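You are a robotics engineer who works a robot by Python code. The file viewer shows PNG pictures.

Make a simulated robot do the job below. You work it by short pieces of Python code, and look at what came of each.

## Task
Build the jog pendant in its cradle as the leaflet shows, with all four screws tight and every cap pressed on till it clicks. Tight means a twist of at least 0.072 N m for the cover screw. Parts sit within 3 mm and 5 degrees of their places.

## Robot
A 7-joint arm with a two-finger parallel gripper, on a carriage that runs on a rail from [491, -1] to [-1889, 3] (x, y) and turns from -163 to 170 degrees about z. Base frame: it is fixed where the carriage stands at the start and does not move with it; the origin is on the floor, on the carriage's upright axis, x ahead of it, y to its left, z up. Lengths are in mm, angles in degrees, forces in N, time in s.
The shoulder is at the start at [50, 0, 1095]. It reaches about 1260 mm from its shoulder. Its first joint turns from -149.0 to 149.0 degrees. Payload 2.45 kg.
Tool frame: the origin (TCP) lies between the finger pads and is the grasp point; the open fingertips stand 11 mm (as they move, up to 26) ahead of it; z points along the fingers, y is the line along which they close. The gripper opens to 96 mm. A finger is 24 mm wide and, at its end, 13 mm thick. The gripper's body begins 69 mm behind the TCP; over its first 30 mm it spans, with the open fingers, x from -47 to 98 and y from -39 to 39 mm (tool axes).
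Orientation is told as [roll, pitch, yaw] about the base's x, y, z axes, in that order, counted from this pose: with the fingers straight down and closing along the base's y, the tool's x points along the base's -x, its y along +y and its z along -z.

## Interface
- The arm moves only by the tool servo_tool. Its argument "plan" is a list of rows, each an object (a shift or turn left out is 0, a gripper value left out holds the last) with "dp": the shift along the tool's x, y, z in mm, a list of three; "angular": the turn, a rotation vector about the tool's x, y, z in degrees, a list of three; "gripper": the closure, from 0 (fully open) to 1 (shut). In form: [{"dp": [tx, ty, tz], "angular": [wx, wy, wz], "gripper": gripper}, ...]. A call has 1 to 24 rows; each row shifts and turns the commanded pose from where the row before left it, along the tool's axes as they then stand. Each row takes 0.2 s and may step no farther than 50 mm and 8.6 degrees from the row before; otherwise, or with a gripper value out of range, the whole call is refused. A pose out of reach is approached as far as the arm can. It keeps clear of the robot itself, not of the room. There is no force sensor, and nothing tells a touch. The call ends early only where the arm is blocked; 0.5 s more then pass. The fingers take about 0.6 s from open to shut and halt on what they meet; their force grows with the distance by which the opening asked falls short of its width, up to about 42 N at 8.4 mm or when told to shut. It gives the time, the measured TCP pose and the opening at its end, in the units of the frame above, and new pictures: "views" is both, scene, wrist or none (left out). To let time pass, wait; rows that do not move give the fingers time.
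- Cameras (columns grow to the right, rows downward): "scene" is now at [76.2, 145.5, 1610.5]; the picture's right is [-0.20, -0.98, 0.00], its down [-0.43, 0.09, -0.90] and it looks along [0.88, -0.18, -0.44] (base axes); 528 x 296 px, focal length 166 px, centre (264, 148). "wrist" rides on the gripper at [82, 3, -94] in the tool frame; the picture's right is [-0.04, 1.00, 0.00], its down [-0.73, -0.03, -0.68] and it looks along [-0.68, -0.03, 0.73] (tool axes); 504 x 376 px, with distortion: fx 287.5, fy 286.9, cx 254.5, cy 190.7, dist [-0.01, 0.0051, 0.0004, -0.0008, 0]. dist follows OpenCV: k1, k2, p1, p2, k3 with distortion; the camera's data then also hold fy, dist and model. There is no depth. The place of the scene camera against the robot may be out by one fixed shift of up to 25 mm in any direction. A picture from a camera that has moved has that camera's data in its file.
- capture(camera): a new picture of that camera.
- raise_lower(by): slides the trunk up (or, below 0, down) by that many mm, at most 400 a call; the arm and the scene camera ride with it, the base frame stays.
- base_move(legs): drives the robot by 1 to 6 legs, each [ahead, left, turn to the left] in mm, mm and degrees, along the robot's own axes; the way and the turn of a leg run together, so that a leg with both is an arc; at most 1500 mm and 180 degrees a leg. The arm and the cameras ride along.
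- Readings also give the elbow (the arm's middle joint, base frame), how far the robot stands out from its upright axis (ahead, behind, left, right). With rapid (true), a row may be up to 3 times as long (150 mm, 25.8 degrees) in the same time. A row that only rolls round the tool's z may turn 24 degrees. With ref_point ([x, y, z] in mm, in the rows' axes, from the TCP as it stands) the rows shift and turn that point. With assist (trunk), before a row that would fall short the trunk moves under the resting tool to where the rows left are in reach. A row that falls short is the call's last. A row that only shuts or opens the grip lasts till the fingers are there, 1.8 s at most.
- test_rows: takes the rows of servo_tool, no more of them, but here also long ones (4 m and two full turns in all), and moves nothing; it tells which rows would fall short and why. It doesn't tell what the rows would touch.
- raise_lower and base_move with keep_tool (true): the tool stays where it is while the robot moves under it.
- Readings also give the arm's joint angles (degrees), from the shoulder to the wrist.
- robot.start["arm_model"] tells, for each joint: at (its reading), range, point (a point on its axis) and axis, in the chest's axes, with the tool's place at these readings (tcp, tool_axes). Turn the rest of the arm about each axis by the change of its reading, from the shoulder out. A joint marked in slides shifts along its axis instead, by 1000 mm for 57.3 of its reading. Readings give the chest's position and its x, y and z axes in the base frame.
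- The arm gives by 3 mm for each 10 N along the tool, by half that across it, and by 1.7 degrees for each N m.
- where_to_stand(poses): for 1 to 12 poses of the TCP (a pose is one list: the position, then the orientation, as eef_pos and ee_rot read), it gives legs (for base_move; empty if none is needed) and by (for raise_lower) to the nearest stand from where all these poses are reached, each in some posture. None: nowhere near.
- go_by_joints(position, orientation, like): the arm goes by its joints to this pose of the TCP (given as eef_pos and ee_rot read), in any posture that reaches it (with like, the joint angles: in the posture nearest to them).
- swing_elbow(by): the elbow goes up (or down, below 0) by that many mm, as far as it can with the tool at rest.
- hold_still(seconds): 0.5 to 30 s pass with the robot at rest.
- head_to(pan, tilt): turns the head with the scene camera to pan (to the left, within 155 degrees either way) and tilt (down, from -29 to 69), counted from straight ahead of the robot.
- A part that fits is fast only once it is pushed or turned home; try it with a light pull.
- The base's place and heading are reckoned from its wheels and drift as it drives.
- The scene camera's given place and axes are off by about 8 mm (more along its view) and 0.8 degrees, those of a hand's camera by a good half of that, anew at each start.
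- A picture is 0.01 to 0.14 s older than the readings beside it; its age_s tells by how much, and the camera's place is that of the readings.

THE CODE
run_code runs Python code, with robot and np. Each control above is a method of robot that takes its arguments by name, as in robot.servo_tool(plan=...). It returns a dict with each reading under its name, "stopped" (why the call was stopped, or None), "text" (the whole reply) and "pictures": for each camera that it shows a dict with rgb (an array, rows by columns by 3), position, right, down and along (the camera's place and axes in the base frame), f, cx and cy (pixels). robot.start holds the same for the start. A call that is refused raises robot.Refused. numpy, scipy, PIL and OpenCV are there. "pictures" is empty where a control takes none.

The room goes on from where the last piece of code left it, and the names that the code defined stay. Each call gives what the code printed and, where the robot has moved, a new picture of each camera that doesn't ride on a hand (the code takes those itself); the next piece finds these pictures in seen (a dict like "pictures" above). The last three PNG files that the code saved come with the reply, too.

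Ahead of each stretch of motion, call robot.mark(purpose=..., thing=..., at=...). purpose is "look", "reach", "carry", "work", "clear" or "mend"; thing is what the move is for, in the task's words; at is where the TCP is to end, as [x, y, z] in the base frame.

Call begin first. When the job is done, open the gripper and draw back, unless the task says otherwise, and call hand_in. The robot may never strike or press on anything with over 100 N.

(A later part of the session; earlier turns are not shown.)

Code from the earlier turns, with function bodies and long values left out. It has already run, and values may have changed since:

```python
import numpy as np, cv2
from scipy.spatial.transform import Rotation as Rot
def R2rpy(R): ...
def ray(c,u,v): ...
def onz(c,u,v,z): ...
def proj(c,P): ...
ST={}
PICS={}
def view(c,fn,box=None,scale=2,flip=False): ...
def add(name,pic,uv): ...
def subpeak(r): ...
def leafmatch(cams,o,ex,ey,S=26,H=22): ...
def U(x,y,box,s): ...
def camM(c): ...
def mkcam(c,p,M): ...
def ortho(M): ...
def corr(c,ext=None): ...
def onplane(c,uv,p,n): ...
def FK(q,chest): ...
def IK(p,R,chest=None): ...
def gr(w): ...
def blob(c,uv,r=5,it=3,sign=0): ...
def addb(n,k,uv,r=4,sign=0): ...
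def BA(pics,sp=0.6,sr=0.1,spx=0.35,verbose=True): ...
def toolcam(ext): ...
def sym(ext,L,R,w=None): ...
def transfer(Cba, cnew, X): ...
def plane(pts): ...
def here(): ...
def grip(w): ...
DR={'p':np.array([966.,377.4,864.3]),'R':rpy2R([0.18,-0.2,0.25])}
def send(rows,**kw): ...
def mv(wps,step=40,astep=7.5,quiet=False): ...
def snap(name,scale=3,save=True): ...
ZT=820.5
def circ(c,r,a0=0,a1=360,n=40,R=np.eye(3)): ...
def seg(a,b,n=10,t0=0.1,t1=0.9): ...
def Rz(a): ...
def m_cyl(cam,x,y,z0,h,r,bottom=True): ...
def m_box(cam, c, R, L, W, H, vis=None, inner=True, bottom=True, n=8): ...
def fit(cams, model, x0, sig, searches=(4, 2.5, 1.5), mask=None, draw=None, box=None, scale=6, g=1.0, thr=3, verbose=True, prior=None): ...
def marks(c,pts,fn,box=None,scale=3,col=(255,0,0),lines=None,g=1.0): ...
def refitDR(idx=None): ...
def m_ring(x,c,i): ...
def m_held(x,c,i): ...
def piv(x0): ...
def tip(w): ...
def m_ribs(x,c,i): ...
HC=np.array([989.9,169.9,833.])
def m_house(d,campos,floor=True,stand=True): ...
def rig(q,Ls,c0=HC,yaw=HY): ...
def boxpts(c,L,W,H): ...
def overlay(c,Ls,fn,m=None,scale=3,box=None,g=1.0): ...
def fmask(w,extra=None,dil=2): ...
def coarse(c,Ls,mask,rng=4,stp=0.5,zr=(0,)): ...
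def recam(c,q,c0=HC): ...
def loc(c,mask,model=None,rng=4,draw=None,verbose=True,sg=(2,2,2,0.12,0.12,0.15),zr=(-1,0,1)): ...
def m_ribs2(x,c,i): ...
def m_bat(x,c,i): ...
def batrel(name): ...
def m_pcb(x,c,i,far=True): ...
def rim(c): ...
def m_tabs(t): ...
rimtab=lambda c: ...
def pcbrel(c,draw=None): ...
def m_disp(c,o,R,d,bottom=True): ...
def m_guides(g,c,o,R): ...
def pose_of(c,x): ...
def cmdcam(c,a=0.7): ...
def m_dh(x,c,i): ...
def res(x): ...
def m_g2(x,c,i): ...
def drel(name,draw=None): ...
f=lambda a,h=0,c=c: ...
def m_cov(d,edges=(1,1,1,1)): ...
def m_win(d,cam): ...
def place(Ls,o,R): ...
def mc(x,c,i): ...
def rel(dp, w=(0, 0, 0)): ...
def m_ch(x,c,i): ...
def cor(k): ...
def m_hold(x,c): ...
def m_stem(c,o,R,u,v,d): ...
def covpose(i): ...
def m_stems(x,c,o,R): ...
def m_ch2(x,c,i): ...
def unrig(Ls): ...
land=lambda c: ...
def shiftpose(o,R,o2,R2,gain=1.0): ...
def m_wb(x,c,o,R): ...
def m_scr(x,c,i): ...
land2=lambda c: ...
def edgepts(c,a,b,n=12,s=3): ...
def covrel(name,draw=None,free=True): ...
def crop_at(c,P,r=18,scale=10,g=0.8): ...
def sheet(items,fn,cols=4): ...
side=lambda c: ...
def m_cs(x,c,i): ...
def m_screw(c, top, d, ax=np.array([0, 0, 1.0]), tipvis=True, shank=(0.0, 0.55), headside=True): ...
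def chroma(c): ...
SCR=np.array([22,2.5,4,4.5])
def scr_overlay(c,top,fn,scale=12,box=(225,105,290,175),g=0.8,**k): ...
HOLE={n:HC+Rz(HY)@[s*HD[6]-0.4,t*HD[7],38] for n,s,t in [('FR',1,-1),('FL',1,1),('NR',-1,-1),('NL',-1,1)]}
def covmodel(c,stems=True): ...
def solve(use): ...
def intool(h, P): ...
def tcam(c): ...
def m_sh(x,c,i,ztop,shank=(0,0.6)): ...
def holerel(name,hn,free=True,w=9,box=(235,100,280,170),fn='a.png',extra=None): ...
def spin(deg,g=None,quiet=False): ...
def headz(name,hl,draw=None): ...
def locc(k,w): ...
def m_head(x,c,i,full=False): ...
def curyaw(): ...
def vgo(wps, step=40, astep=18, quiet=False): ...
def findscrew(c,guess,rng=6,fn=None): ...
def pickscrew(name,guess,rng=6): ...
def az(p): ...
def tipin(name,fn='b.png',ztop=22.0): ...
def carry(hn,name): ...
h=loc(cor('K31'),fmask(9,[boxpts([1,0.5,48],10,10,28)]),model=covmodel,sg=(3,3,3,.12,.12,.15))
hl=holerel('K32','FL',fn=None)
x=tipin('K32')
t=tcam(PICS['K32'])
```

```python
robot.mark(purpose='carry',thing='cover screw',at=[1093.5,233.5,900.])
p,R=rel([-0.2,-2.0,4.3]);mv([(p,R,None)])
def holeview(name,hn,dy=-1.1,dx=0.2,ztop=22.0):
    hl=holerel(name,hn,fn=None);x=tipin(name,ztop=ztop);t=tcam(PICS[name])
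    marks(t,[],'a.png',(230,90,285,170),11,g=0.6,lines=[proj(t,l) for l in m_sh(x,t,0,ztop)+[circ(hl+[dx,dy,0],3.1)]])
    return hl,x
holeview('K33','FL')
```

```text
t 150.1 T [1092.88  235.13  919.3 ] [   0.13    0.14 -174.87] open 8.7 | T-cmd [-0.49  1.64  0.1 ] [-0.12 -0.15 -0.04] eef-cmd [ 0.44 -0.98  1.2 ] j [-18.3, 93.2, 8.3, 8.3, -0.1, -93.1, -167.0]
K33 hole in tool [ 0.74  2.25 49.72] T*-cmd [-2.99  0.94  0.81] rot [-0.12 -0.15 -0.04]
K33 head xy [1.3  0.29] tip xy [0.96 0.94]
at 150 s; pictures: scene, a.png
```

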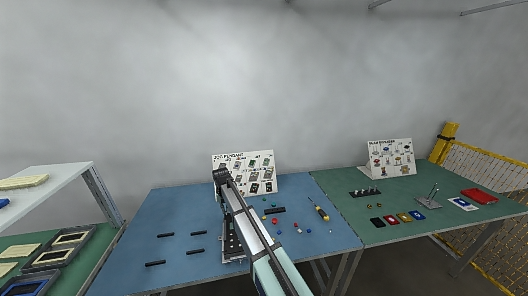

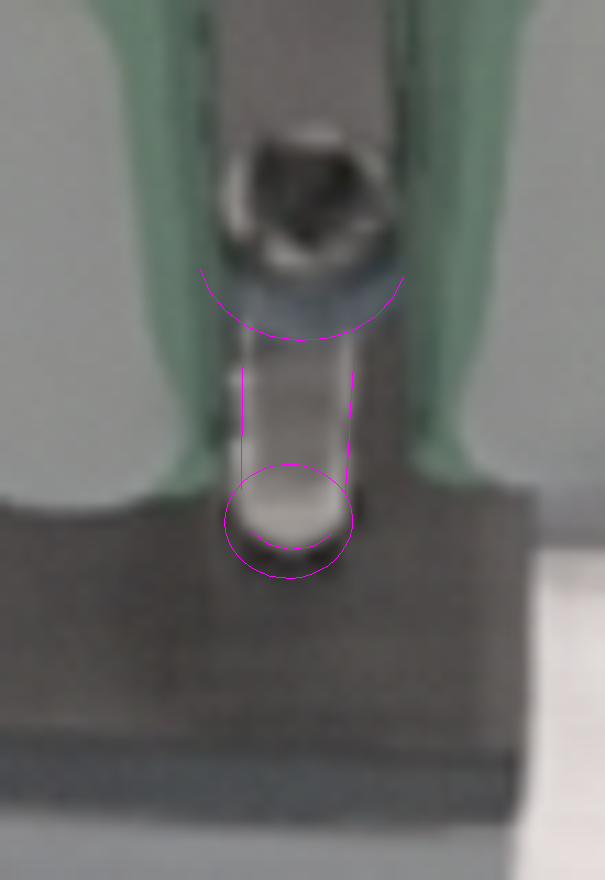

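```python
p,R=rel([0.25,0,6]);p2,_=rel([0.35,0,12.0]);mv([(p,R,None,3),(p2,R,None,3)])
holeview('K34','FL')
```

```text
t 151.5 T [1092.3   234.33  908.36] [   0.04    0.03 -174.78] open 8.7 | T-cmd [-1.41  0.82  1.16] [-0.04 -0.03  0.05] eef-cmd [-0.31 -1.11  0.3 ] j [-18.3, 92.3, 8.3, 8.3, -0.1, -92.2, -167.0]
K34 hole in tool [ 0.76  2.57 37.37] T*-cmd [-3.32  1.12  0.53] rot [-0.04 -0.03  0.05]
K34 head xy [1.26 0.33] tip xy [2.54 1.  ]
at 152 s; pictures: scene, a.png
```

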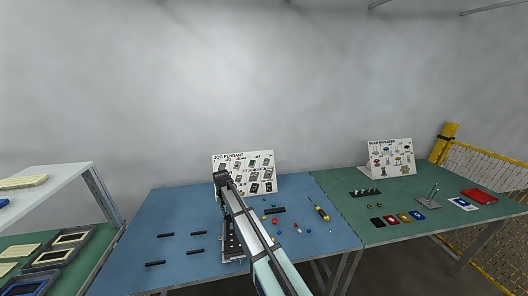

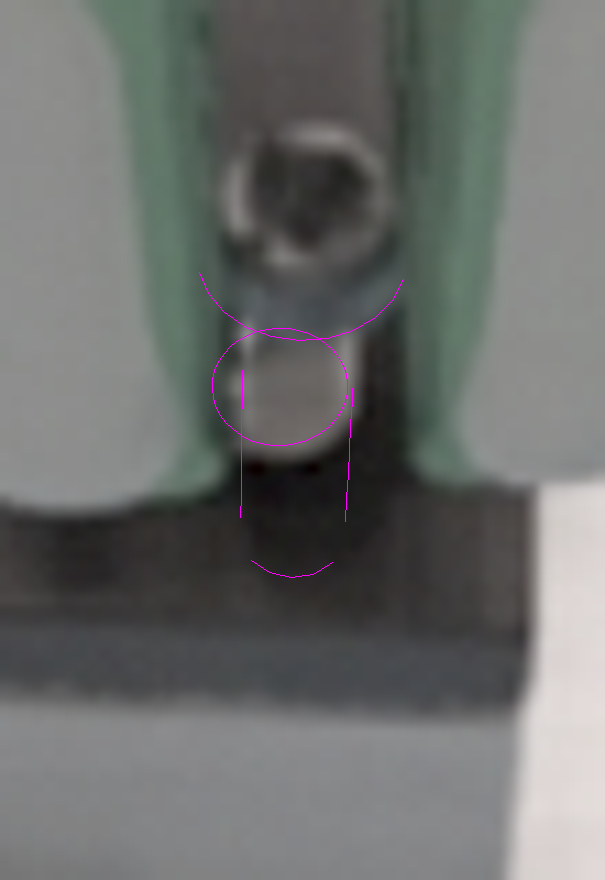

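```python
p,R=rel([0,0,8.4]);mv([(p,R,None,3)])
hl=holerel('K35','FL',fn=None);sheet([headz('K35',hl)],'a.png',1)
```

```text
t 152.4 T [1092.66  232.62  900.91] [   0.04    0.13 -174.83] open 8.7 | T-cmd [-1.05 -0.89  2.11] [-0.02 -0.13  0.  ] eef-cmd [-0.01 -1.71  1.8 ] j [-18.2, 91.7, 8.2, 8.3, -0.1, -91.6, -167.0]
K35 hole in tool [ 0.98  1.38 30.34] T*-cmd [-3.45 -0.16  1.94] rot [-0.02 -0.13  0.  ]
K35 head top z 24.21 y 0.39 top over cover 6.13
at 152 s; pictures: scene, a.png
```

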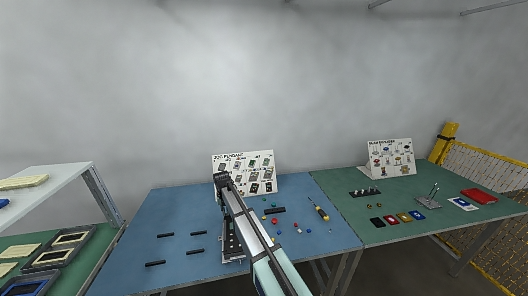

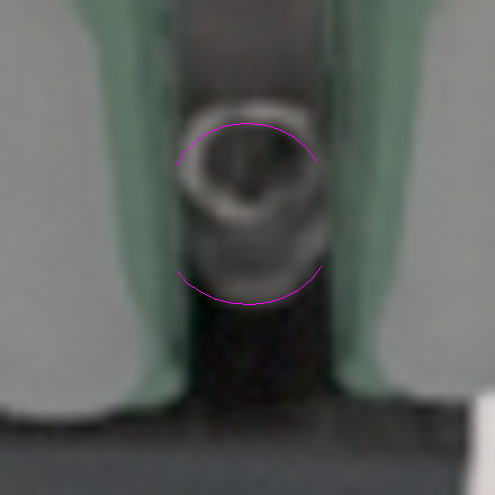

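```python
robot.mark(purpose='work',thing='cover screw',at=[1093.,233.,900.])
spin(334)
hl=holerel('K36','FL',fn=None);sheet([headz('K36',hl)],'a.png',1)
view(PICS['K36'],'b.png',scale=2,flip=True)
```

```text
t 155.7 j7 167.0 open 8.7 T-cmd [-0.63 -0.9   2.37] yaw lag [-0.23 -0.13 -0.05]
K36 hole in tool [ 1.33 -0.66 28.39] T*-cmd [-3.04 -2.86  0.01] rot [-0.26 -0.01  0.05]
K36 head top z 22.11 y 0.09 top over cover 6.28
at 156 s; pictures: scene, a.png, b.png
```

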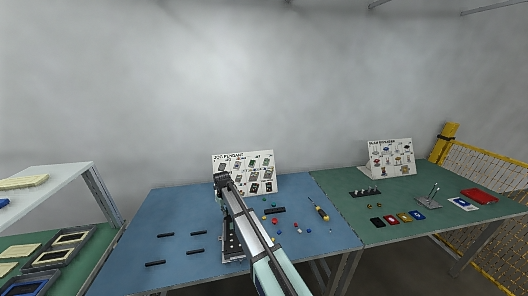

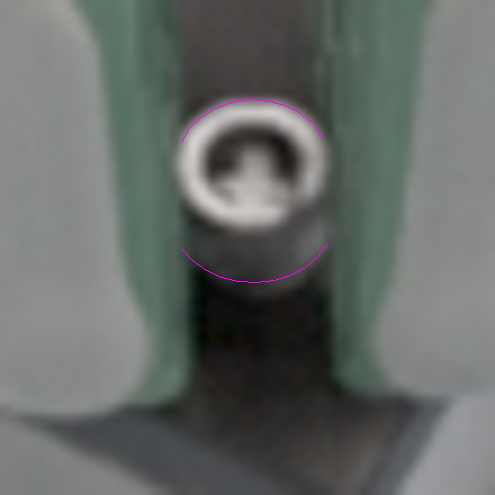

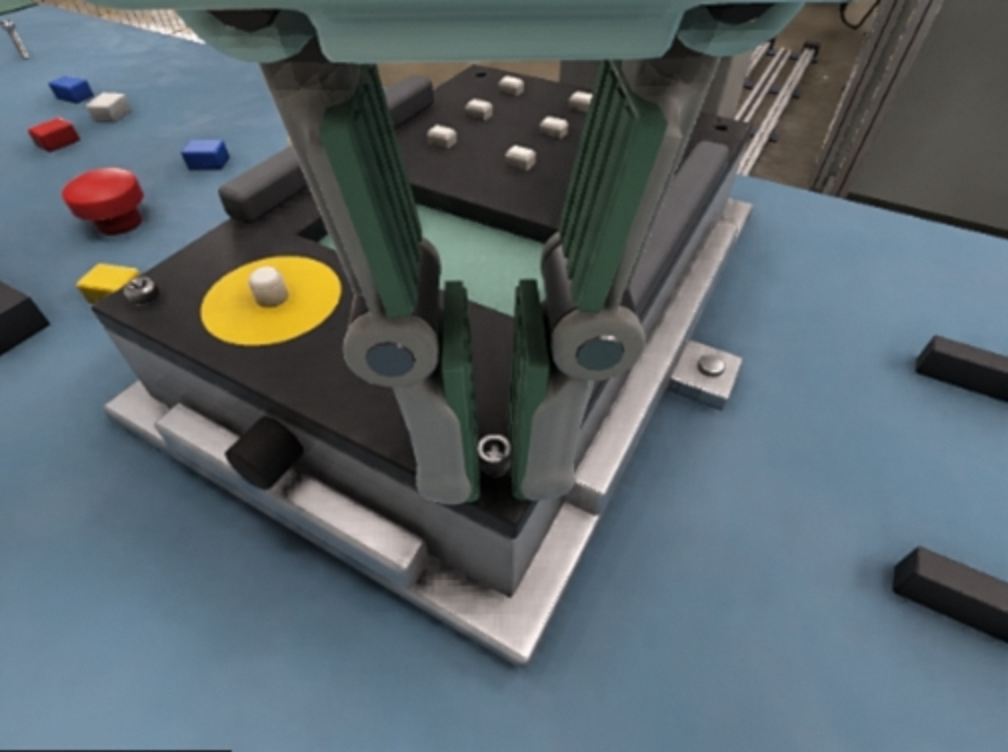

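```python
mk=fmask(9,[boxpts([1,0.5,48],10,10,28)])
for nm,fn in (('K35','a.png'),('K36','b.png')):
    c=cor(nm);h=loc(c,mk,model=covmodel,draw=fn,sg=(3,3,3,.12,.12,.15),zr=(-2,-1,0,1,2));print(intool(h,HOLE['FL']))
for i in range(3):
    hl=holerel('K36'+'abc'[i],'FL',fn=None)
```

```text
fit [ 2.13 -0.24  0.12  0.14  0.06 -0.18] sd [0.18 0.11 0.13 0.06 0.06 0.06] n 113 med|e| 0.27
  T* [1090.26  233.35  900.74] [   0.19    0.18 -174.64] T*-cmd [-3.45 -0.16  1.94]
[ 0.98  1.38 30.34]
fit [ 1.86  2.66  2.62 -0.06  0.1  -0.44] sd [0.12 0.14 0.12 0.07 0.04 0.05] n 124 med|e| 0.22
  T* [1090.66  230.66  898.79] [   0.23   -0.02 -148.34] T*-cmd [-3.06 -2.86 -0.01]
[ 1.35 -0.65 28.36]
K36a hole in tool [ 1.35 -0.67 28.42] T*-cmd [-3.06 -2.88  0.04] rot [-0.26 -0.01  0.05]
K36b hole in tool [ 1.35 -0.68 28.38] T*-cmd [-3.05 -2.88  0.  ] rot [-0.26 -0.01  0.05]
K36c hole in tool [ 1.29 -0.69 28.48] T*-cmd [-3.   -2.86  0.1 ] rot [-0.26 -0.01  0.05]
at 156 s; pictures: a.png, b.png
```

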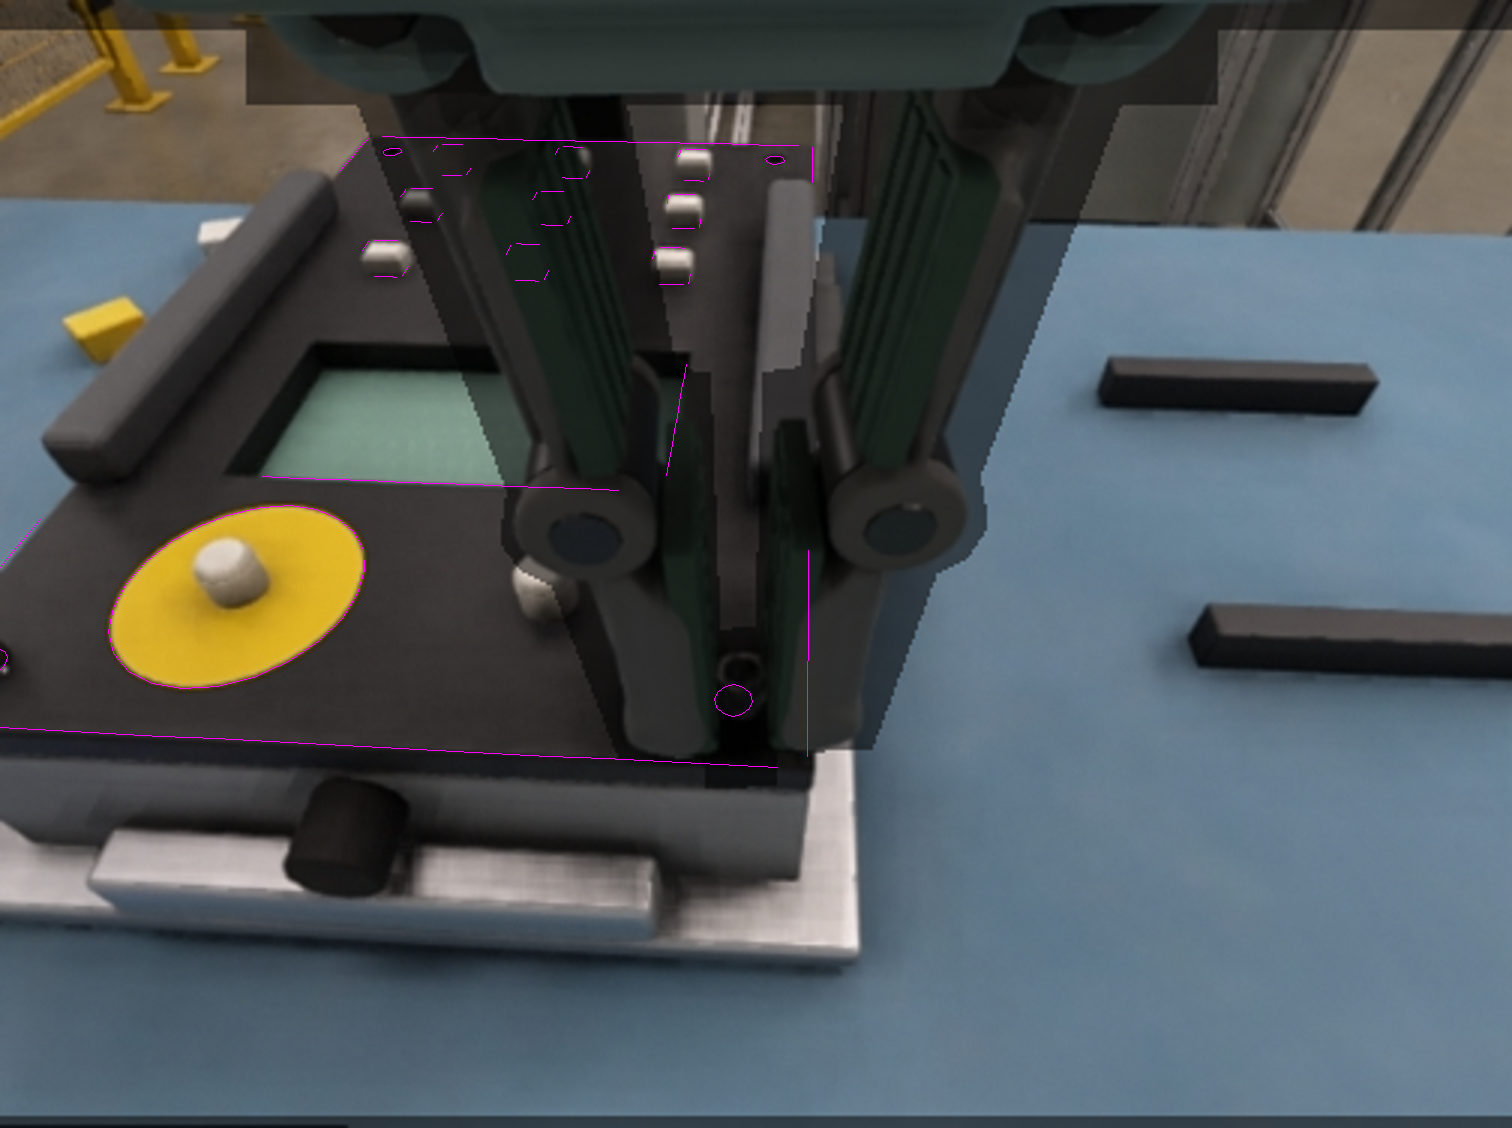

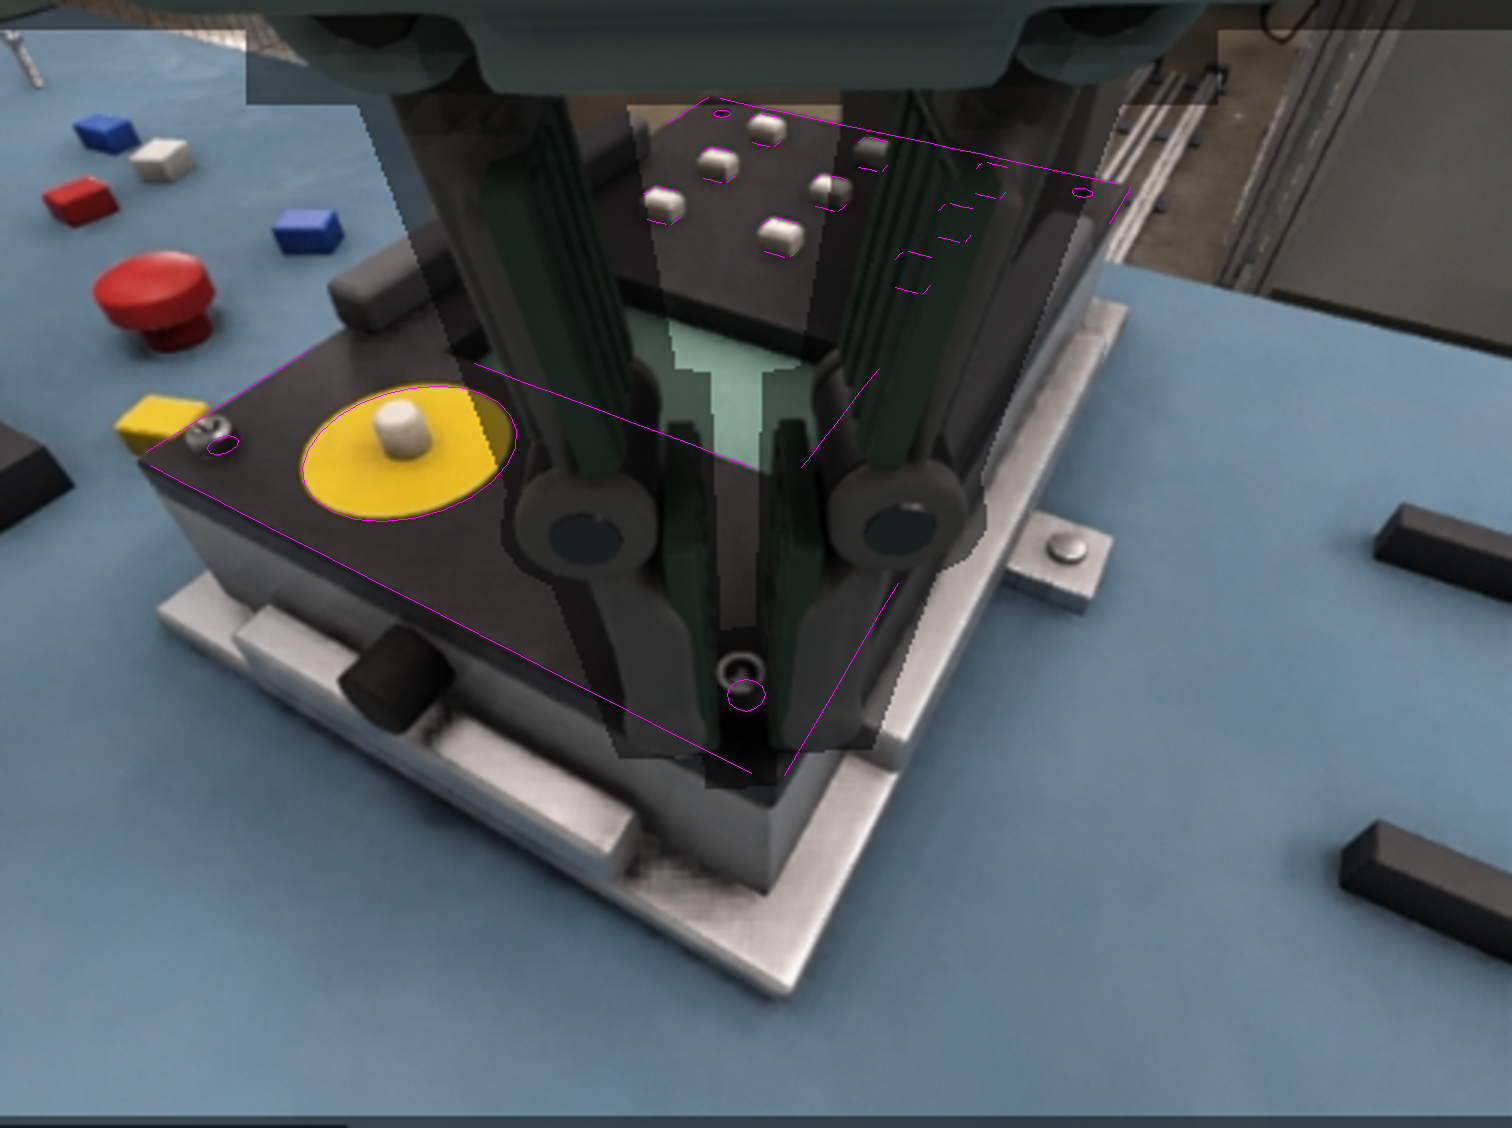

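```python
grip(15);spin(-334)
hl=holerel('K37','FL',w=15,fn=None);sheet([headz('K37',hl)],'a.png',1)
```

```text
opening 15.3 
t 159.8 j7 -167.2 open 15.3 T-cmd [-0.86  0.68  1.13] yaw lag [-0.03  0.05 -0.3 ]
K37 hole in tool [ 0.64  2.78 28.84] T*-cmd [-3.22  1.3   0.44] rot [-0.03 -0.05  0.3 ]
K37 head top z 21.76 y 1.6 top over cover 7.08
at 160 s; pictures: scene, a.png
```

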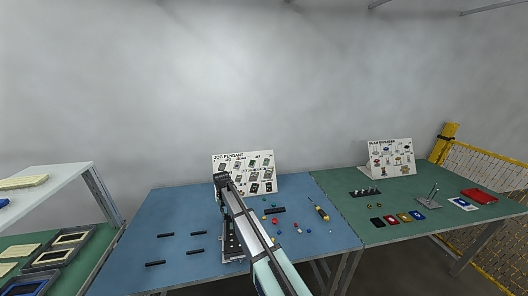

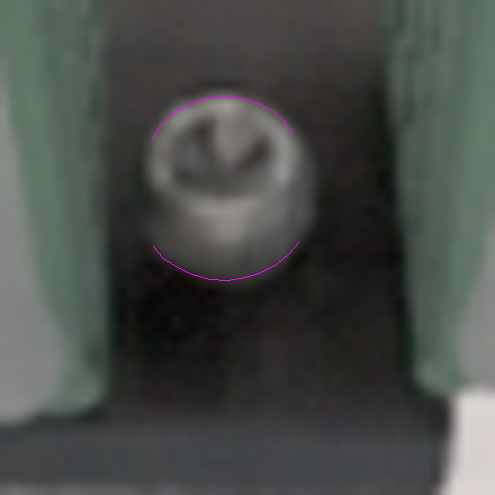

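```python
p,R=rel([0,1.2,0.5]);mv([(p,R,None)]);grip(0);spin(334)
hl=holerel('K38','FL',fn=None);a=headz('K38',hl)
sheet([a],'a.png',1)
```

```text
t 160.2 T [1092.2   232.56  898.5 ] [   0.16    0.13 -174.65] open 15.3 | T-cmd [-1.62  0.25  0.2 ] [-0.15 -0.15  0.18] eef-cmd [-0.42 -1.92  0.9 ] j [-18.2, 91.6, 8.3, 8.3, -0.1, -91.5, -167.2]
opening 8.8 
t 164.8 j7 166.8 open 8.8 T-cmd [-0.13 -0.75  0.13] yaw lag [-0.42 -0.1  -0.2 ]
K38 hole in tool [ 1.35  0.08 26.33] T*-cmd [-3.6  -0.92 -1.54] rot [-0.42 -0.13  0.2 ]
K38 head top z 20.97 y 0.09 top over cover 5.36
at 165 s; pictures: scene, a.png
```

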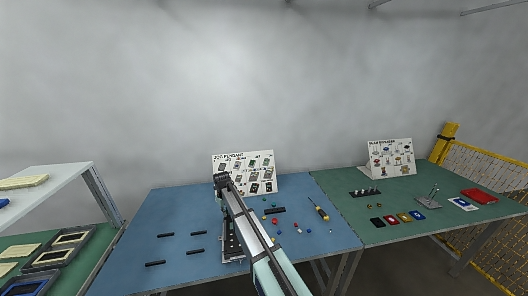

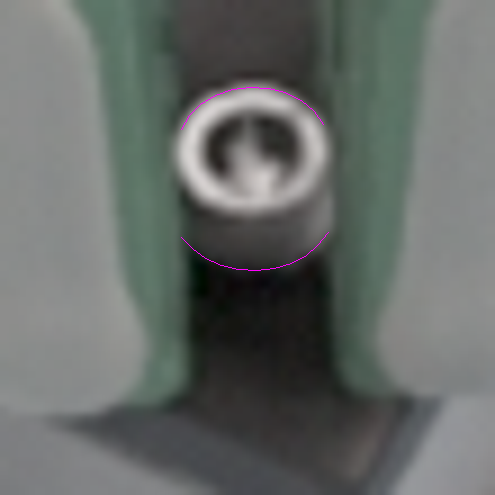

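```python
grip(15);spin(-334)
hl=holerel('K39','FL',w=15,fn=None);sheet([headz('K39',hl)],'a.png',1);print(SCR);print(list(PICS.keys()))
```

```text
opening 14.3 
t 169.6 j7 -167.4 open 14.3 T-cmd [-0.95  0.31  1.52] yaw lag [-0.13  0.05 -0.37]
K39 hole in tool [ 0.84  1.55 28.08] T*-cmd [-3.43  1.27  0.18] rot [-0.13 -0.06  0.37]
K39 head top z 21.73 y 0.35 top over cover 6.34
[22.   2.5  4.   4.5]
['w1', 'L1', 'L2', 'V1', 'V2', 'V2b', 'W0', 'V2c', 'P1', 'P2', 'P3', 'P4', 'P5', 'P6', 'Q1', 'Q2', 'Q3', 'Q4', 'Q5', 'Q6', 'B1', 'B2', 'B3', 'B4', 'B5', 'B6', 'B7', 'B8', 'B9', 'B10', 'B11', 'B12', 'B13', 'B14', 'B15', 'P7', 'P8', 'P9', 'P10', 'P11', 'P12', 'D1', 'D2', 'D3', 'D4', 'D5', 'D6', 'D7', 'D8', 'C1', 'C2', 'C3', 'C4', 'C5', 'C6', 'C7', 'C8', 'C9', 'C10', 'C11', 'C12', 'C13', 'C14', 'C15', 'E1', 'K1', 'K2', 'K3', 'K4', 'K5', 'K6', 'K7', 'K8', 'K9', 'K10', 'K11', 'K12', 'K13', 'K14', 'K15', 'K16', 'K17', 'K18', 'K19', 'K20', 'K21', 'K22', 'K23', 'K24', 'K25', 'K26', 'K30', 'K30b', 'K31', 'K32', 'K33', 'K34', 'K35', 'K36', 'K36a', 'K36b', 'K36c', 'K37', 'K38', 'K39']
at 170 s; pictures: scene, a.png
```

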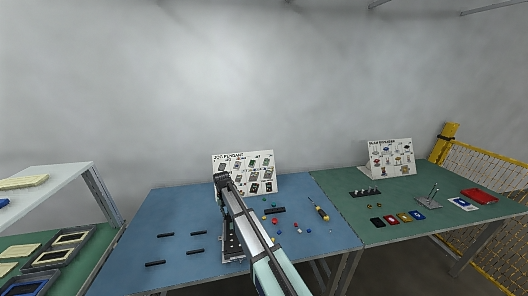

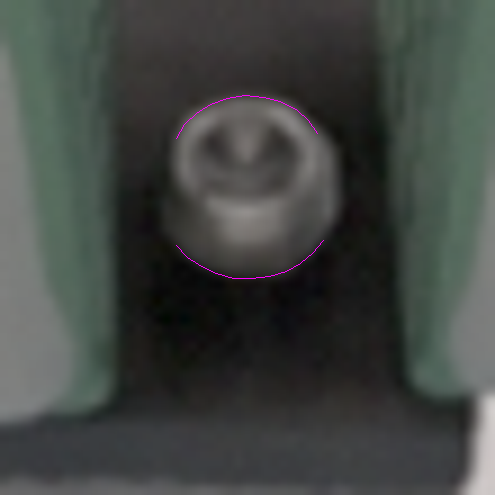

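```python
p,R=rel([0,0,0.5]);mv([(p,R,None)]);r=grip(0)
if r['opening']>7.5: spin(334)
hl=holerel('K40','FL',fn=None);a=headz('K40',hl)
sheet([a],'a.png',1)
view(PICS['L2'],'b.png',scale=3,flip=True)
```

```text
t 169.8 T [1092.89  232.64  899.91] [   0.12    0.06 -174.53] open 14.3 | T-cmd [-0.94  0.32  2.11] [-0.11 -0.07  0.3 ] eef-cmd [-0.72 -0.72  0.7 ] j [-18.2, 91.6, 8.3, 8.3, -0.1, -91.6, -167.4]
opening 9.2 
t 174.0 j7 167.0 open 9.2 T-cmd [-0.61 -1.13  0.43] yaw lag [ 0.03 -0.09  0.1 ]
K40 hole in tool [ 1.22 -0.67 26.91] T*-cmd [-2.99 -1.7  -0.46] rot [-0.02  0.1  -0.1 ]
K40 head top z 21.58 y 0.1 top over cover 5.33
at 174 s; pictures: scene, a.png, b.png
```

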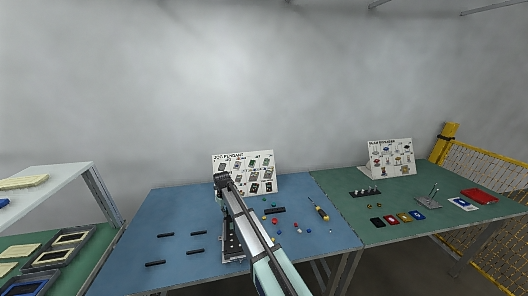

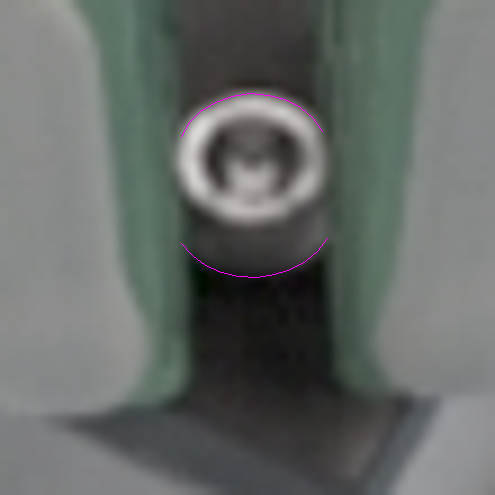

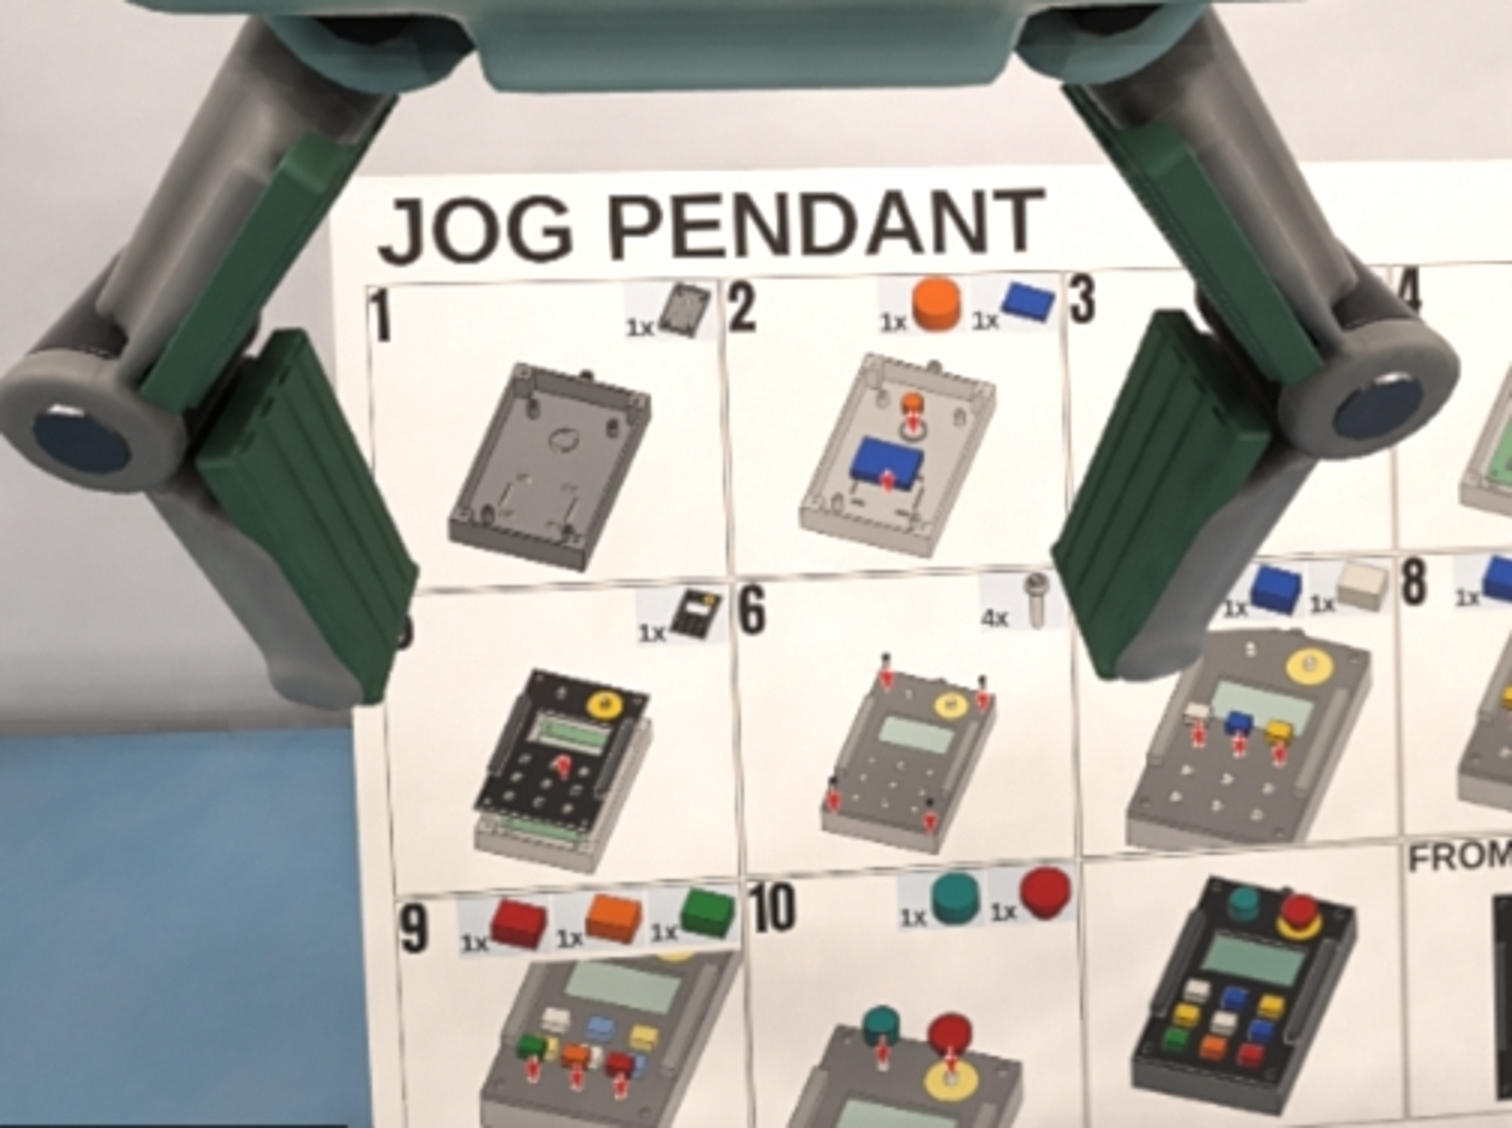

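```python
grip(15);spin(-334)
hl=holerel('K41','FL',w=15,fn=None);sheet([headz('K41',hl)],'a.png',1)
```

```text
opening 14.4 
t 178.1 j7 -167.5 open 14.4 T-cmd [-1.11  0.88  1.01] yaw lag [ 0.07  0.21 -0.56]
K41 hole in tool [ 0.32  2.19 28.18] T*-cmd [-3.07  1.85  0.79] rot [ 0.09 -0.2   0.56]
K41 head top z 21.6 y 0.82 top over cover 6.59
at 178 s; pictures: scene, a.png
```

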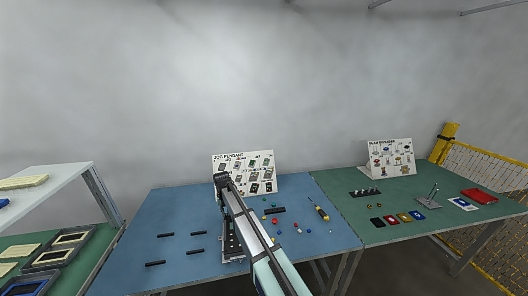

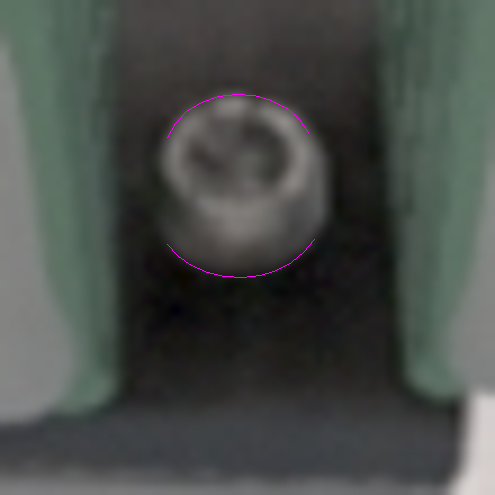

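```python
r=grip(0)
if r['opening']>7.5: spin(334)
hl=holerel('K42','FL',fn=None);a=headz('K42',hl)
sheet([a],'a.png',1)
```

```text
opening 8.9 
t 182.7 j7 166.7 open 8.9 T-cmd [-0.36 -0.08  0.53] yaw lag [-0.04 -0.02 -0.3 ]
K42 hole in tool [ 0.62  0.44 26.49] T*-cmd [-3.07 -0.4  -0.88] rot [-0.04 -0.    0.3 ]
K42 head top z 21.45 y 0.16 top over cover 5.05
at 183 s; pictures: scene, a.png
```

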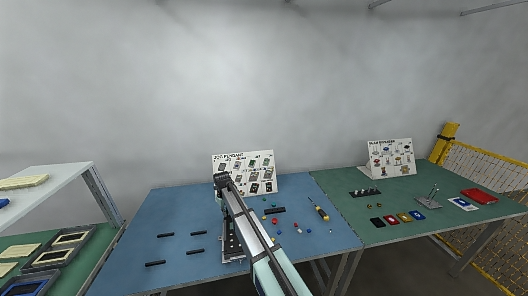

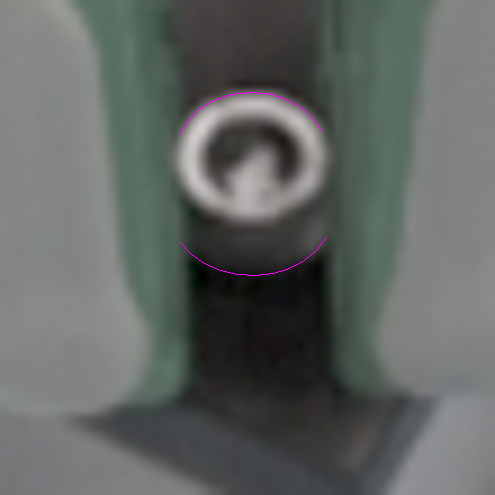

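```python
def hh(name,hn,draw=False):
    c=cor(name);w=c['op'];h=loc(c,fmask(w,[boxpts([1,0.5,48],10,10,28)]),model=covmodel,verbose=False,sg=(3,3,3,.12,.12,.15),zr=(-2,-1,0,1,2))
    hl=intool(h,HOLE[hn]);t=tcam(c)
    m=lambda x,c,i:[circ([hl[0],x[1],x[0]],3.9,110,250,10),circ([hl[0],x[1],x[0]+4.6],4.4,-60,60,10)]
    q=coarse(t,m([21,0.4],t,0),None,rng=0.01,zr=np.arange(-1,5,0.25))
    x=fit([t],m,[21+q[2],0.4],[2,1],searches=(1.5,1),verbose=False)
    print(name,'yaw %.0f open %.1f'%(R2rpy(c['cR'])[2],w),'hole',hl,'head z %.2f y %.2f  h %.2f'%(x[0],x[1],hl[2]-x[0]),'cmdz %.1f'%c['cp'][2])
    im=marks(t,[],'/tmp/t.png',(235,118,280,165),6,g=0.6)
    return im
from PIL import ImageDraw
ims=[]
for n in ['K%d'%i for i in range(17,27)]:
    try: im=hh(n,'FR');ImageDraw.Draw(im).text((2,2),n);ims.append(im)
    except Exception as e: print(n,e)
for n in ['K%d'%i for i in range(35,43)]:
    im=hh(n,'FL');ImageDraw.Draw(im).text((2,2),n);ims.append(im)
sheet(ims,'a.png',5)
```

```text
K17 yaw 176 open 14.3 hole [-0.2   0.75 28.06] head z 23.32 y 0.55  h 4.75 cmdz 899.2
K18 yaw 176 open 8.7 hole [-0.19 -0.17 28.09] head z 23.20 y -0.05  h 4.90 cmdz 897.0
K19 yaw 9 open 8.7 hole [ 0.52  0.59 28.11] head z 21.88 y 0.22  h 6.23 cmdz 897.0
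K20 yaw -158 open 8.7 hole [-0.31 -0.54 27.85] head z 23.02 y 0.05  h 4.83 cmdz 897.0
K21 yaw -158 open 14.1 hole [-0.66 -0.35 27.8 ] head z 23.30 y 0.16  h 4.50 cmdz 897.0
K22 yaw -158 open 14.1 hole [-0.57 -0.36 27.81] head z 23.19 y 0.15  h 4.61 cmdz 895.4
K23 yaw 9 open 14.1 hole [ 1.65 -0.38 29.53] head z 19.07 y 0.35  h 10.47 cmdz 900.0
K24 yaw 176 open 14.1 hole [-0.05  1.17 28.71] head z 24.95 y 0.74  h 3.77 cmdz 900.0
K25 yaw 9 open 0.1 hole [ 1.27 -0.44 30.8 ] head z 22.77 y -0.06  h 8.03 cmdz 900.0
K26 yaw -158 open 0.1 hole [-0.5  -0.39 30.92] head z 26.09 y -0.05  h 4.82 cmdz 900.0
K35 yaw -175 open 8.7 hole [ 0.98  1.38 30.34] head z 24.54 y 0.39  h 5.80 cmdz 898.8
K36 yaw -149 open 8.7 hole [ 1.35 -0.66 28.35] head z 21.90 y 0.10  h 6.44 cmdz 898.8
K37 yaw -175 open 15.3 hole [ 0.64  2.78 28.84] head z 22.56 y 1.59  h 6.28 cmdz 898.8
K38 yaw -149 open 8.8 hole [ 1.37  0.07 26.31] head z 20.73 y 0.09  h 5.58 cmdz 898.3
K39 yaw -175 open 14.3 hole [ 0.84  1.55 28.08] head z 22.26 y 0.34  h 5.82 cmdz 898.3
K40 yaw -149 open 9.2 hole [ 1.24 -0.68 26.9 ] head z 21.53 y 0.10  h 5.37 cmdz 897.8
K41 yaw -175 open 14.4 hole [ 0.32  2.19 28.18] head z 22.85 y 0.81  h 5.33 cmdz 897.8
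K42 yaw -149 open 8.9 hole [ 0.7   0.4  26.38] head z 22.15 y 0.13  h 4.23 cmdz 897.8
at 183 s; pictures: a.png
```

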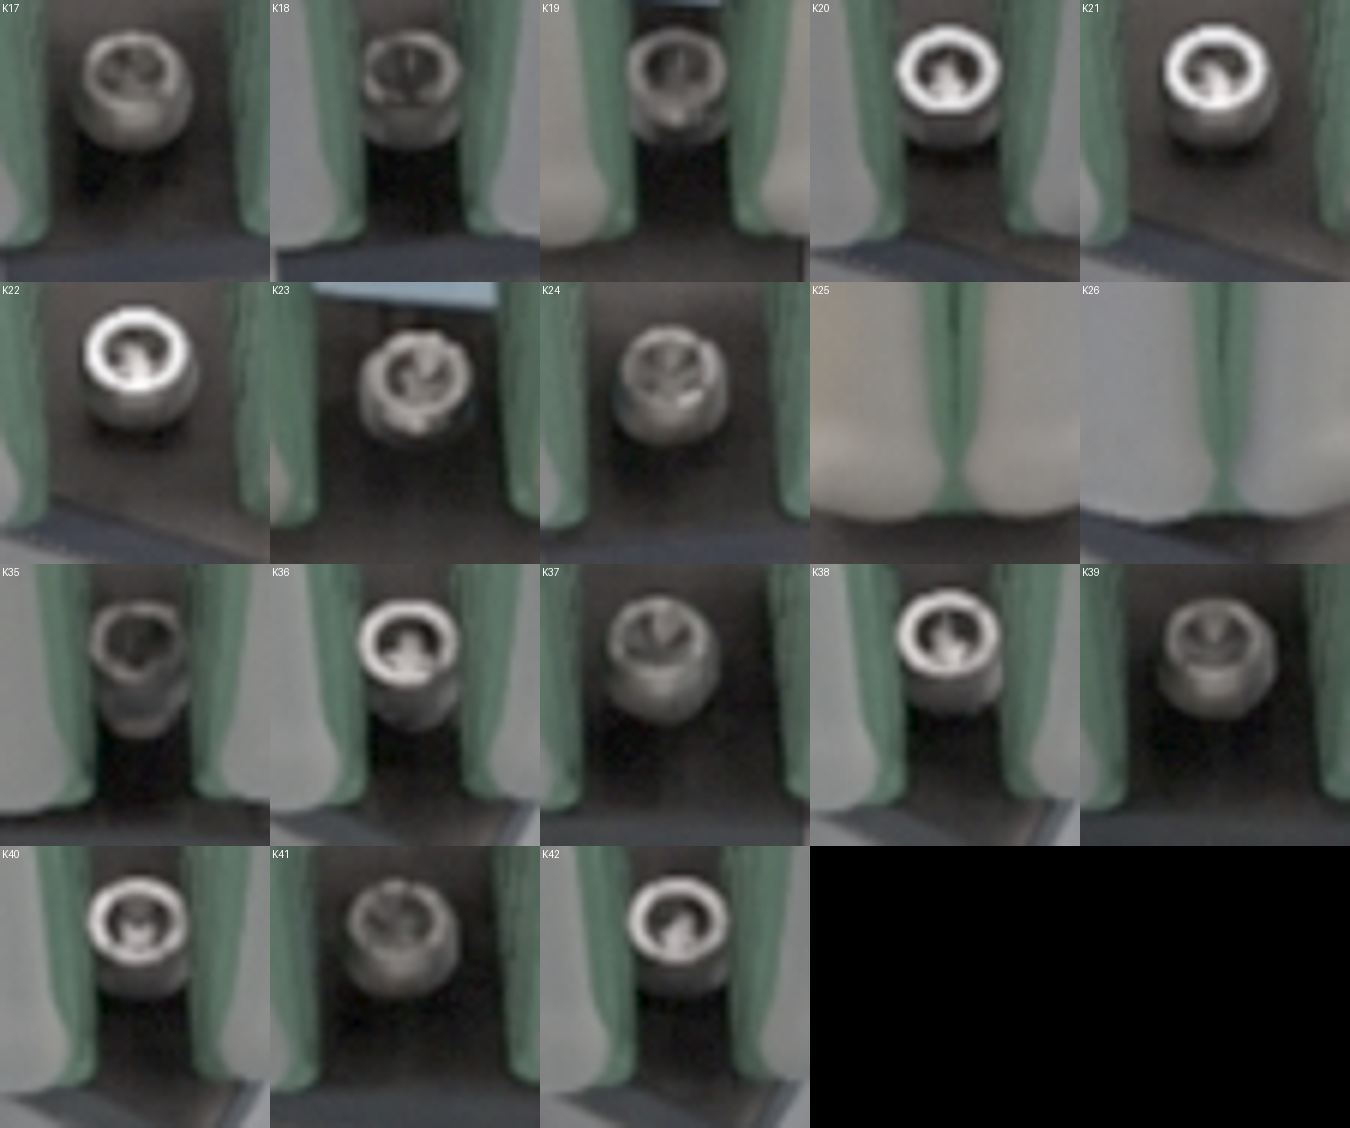

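```python
grip(14);spin(-334)
snap('K43',save=False);a=hh('K43','FL')
sheet([hh('K41','FL'),a],'a.png',2)
```

```text
opening 13.6 
t 187.6 j7 -167.2 open 13.6 T-cmd [0.76 0.61 1.89] yaw lag [-0.08  0.   -0.14]
K43 yaw -175 open 13.6 hole [ 0.44  1.42 27.96] head z 23.42 y 0.41  h 4.54 cmdz 897.8
K41 yaw -175 open 14.4 hole [ 0.32  2.19 28.18] head z 22.85 y 0.81  h 5.33 cmdz 897.8
at 188 s; pictures: scene, a.png
```

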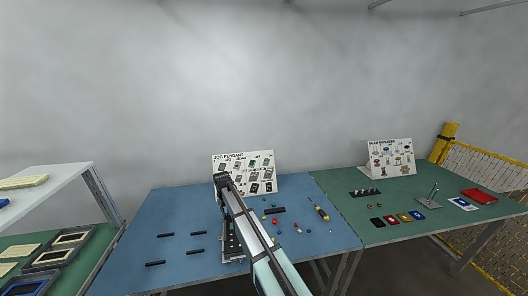

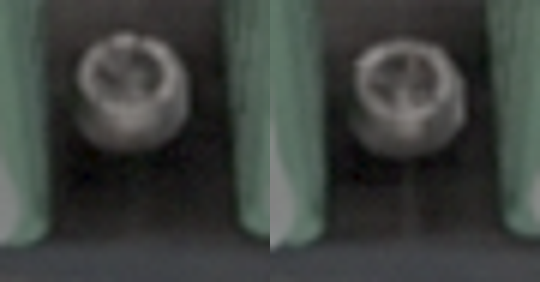

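```python
p,R=rel([0,0,0.6]);mv([(p,R,None)]);r=grip(0)
snap('K44',save=False);a=hh('K44','FL')
if r['opening']>7.5: spin(334)
snap('K45',save=False);b=hh('K45','FL')
sheet([a,b,hh('K42','FL')],'a.png',3)
```

```text
t 188.0 T [1092.71  232.63  898.85] [   0.06    0.03 -174.8 ] open 13.6 | T-cmd [-1.12  0.31  1.65] [-0.05 -0.04  0.03] eef-cmd [0.78 0.38 1.9 ] j [-18.2, 91.5, 8.3, 8.3, -0.1, -91.5, -167.1]
opening 8.8 
K44 yaw -175 open 8.8 hole [ 0.41  0.84 26.97] head z 22.67 y 0.02  h 4.30 cmdz 897.2
t 191.9 j7 166.5 open 8.8 T-cmd [-0.28 -0.55  0.91] yaw lag [-0.02 -0.08 -0.42]
K45 yaw -149 open 8.8 hole [ 0.91 -0.25 26.62] head z 22.35 y 0.07  h 4.27 cmdz 897.2
K42 yaw -149 open 8.9 hole [ 0.7   0.4  26.38] head z 22.15 y 0.13  h 4.23 cmdz 897.8
at 192 s; pictures: scene, a.png
```

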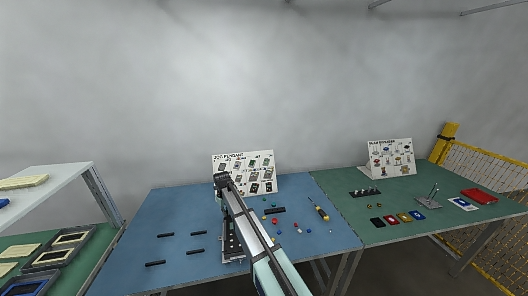

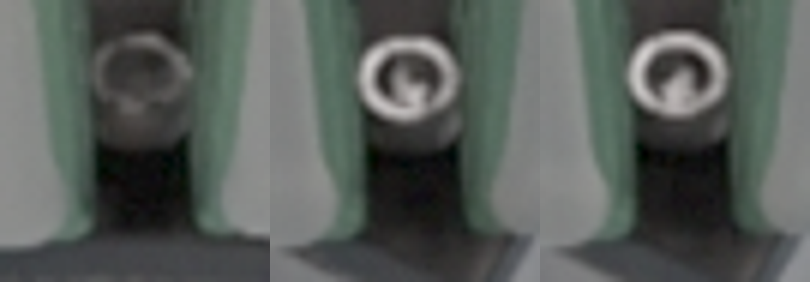

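```python
def avgpic(name,n=4):
    cs=[robot.capture(camera='wrist')['pictures']['wrist'] for _ in range(n)]
    snap(name,save=False);c=PICS[name];c['rgb']=np.mean([k['rgb'].astype(np.float32) for k in cs]+[c['rgb']],0).round().astype(np.uint8);return c
def relpose(n0,n1,verbose=True):
    # small tool motion between two pictures from tracked features (depth from the cover / table plane)
    a,b=cor(n0),cor(n1);m=np.maximum(fmask(a['op'],[boxpts([1,0.5,30],10,10,28)],4),fmask(b['op'],None,4))
    ga,gb=[cv2.cvtColor((np.sqrt(c['rgb']/255.)*255).astype(np.uint8),cv2.COLOR_RGB2GRAY) for c in(a,b)]
    p=cv2.goodFeaturesToTrack(ga,300,0.01,5,mask=255-cv2.dilate(m,np.ones((11,11))),blockSize=5)
    q,st,_=cv2.calcOpticalFlowPyrLK(ga,gb,p,None,winSize=(11,11),maxLevel=2,criteria=(3,50,0.001))
    p,q=p[st[:,0]==1,0],q[st[:,0]==1,0];P=[]
    for u in p:
        X=onz(a,u,871.)
        X=np.ravel(X)
        if not(abs(X[0]-HC[0])<118 and abs(X[1]-HC[1])<78):
            X=np.ravel(onz(a,u,ZT+8))
            if X[0]<815 or (X-a['position'])@a['along']<0: X=a['position']+np.ravel(ray(a,u))*1300
        P.append(X)
    P=np.array(P);Pt=(P-a['T'])@a['Rt'];t=tcam(a)
    from scipy.optimize import least_squares
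    f=lambda x:(proj(t,(Pt-[0,0,25]-x[:3])@Rot.from_rotvec(x[3:],degrees=True).as_matrix()+[0,0,25])-proj(t,Pt)-(q-p)).ravel()
    s=least_squares(f,np.zeros(6),loss='cauchy',f_scale=0.15)
    if verbose: print(n0,'->',n1,'shift',s.x[:3],'turn',s.x[3:],'n',len(p),'med',np.median(np.abs(s.fun)).round(3))
    return s.x
avgpic('K45m');grip(14);avgpic('K46');print(ST['r']['joint angles'])
relpose('K45','K45m');relpose('K45m','K46');relpose('K42','K45m');relpose('K40','K45m');relpose('K38','K45m');relpose('K36','K45m')
sheet([hh('K45m','FL'),hh('K46','FL')],'a.png',2)
```

```text
opening 13.6 
[-18.1, 91.5, 8.3, 8.3, 0.0, -91.6, 166.6]
Traceback (most recent call last):
  File "code134", line 25, in <module>
    relpose('K45','K45m');relpose('K45m','K46');relpose('K42','K45m');relpose('K40','K45m');relpose('K38','K45m');relpose('K36','K45m')
    ~~~~~~~^^^^^^^^^^^^^^
  File "code134", line 12, in relpose
    X=onz(a,u,871.)
TypeError: onz() missing 1 required positional argument: 'z'
at 193 s; pictures: scene
```

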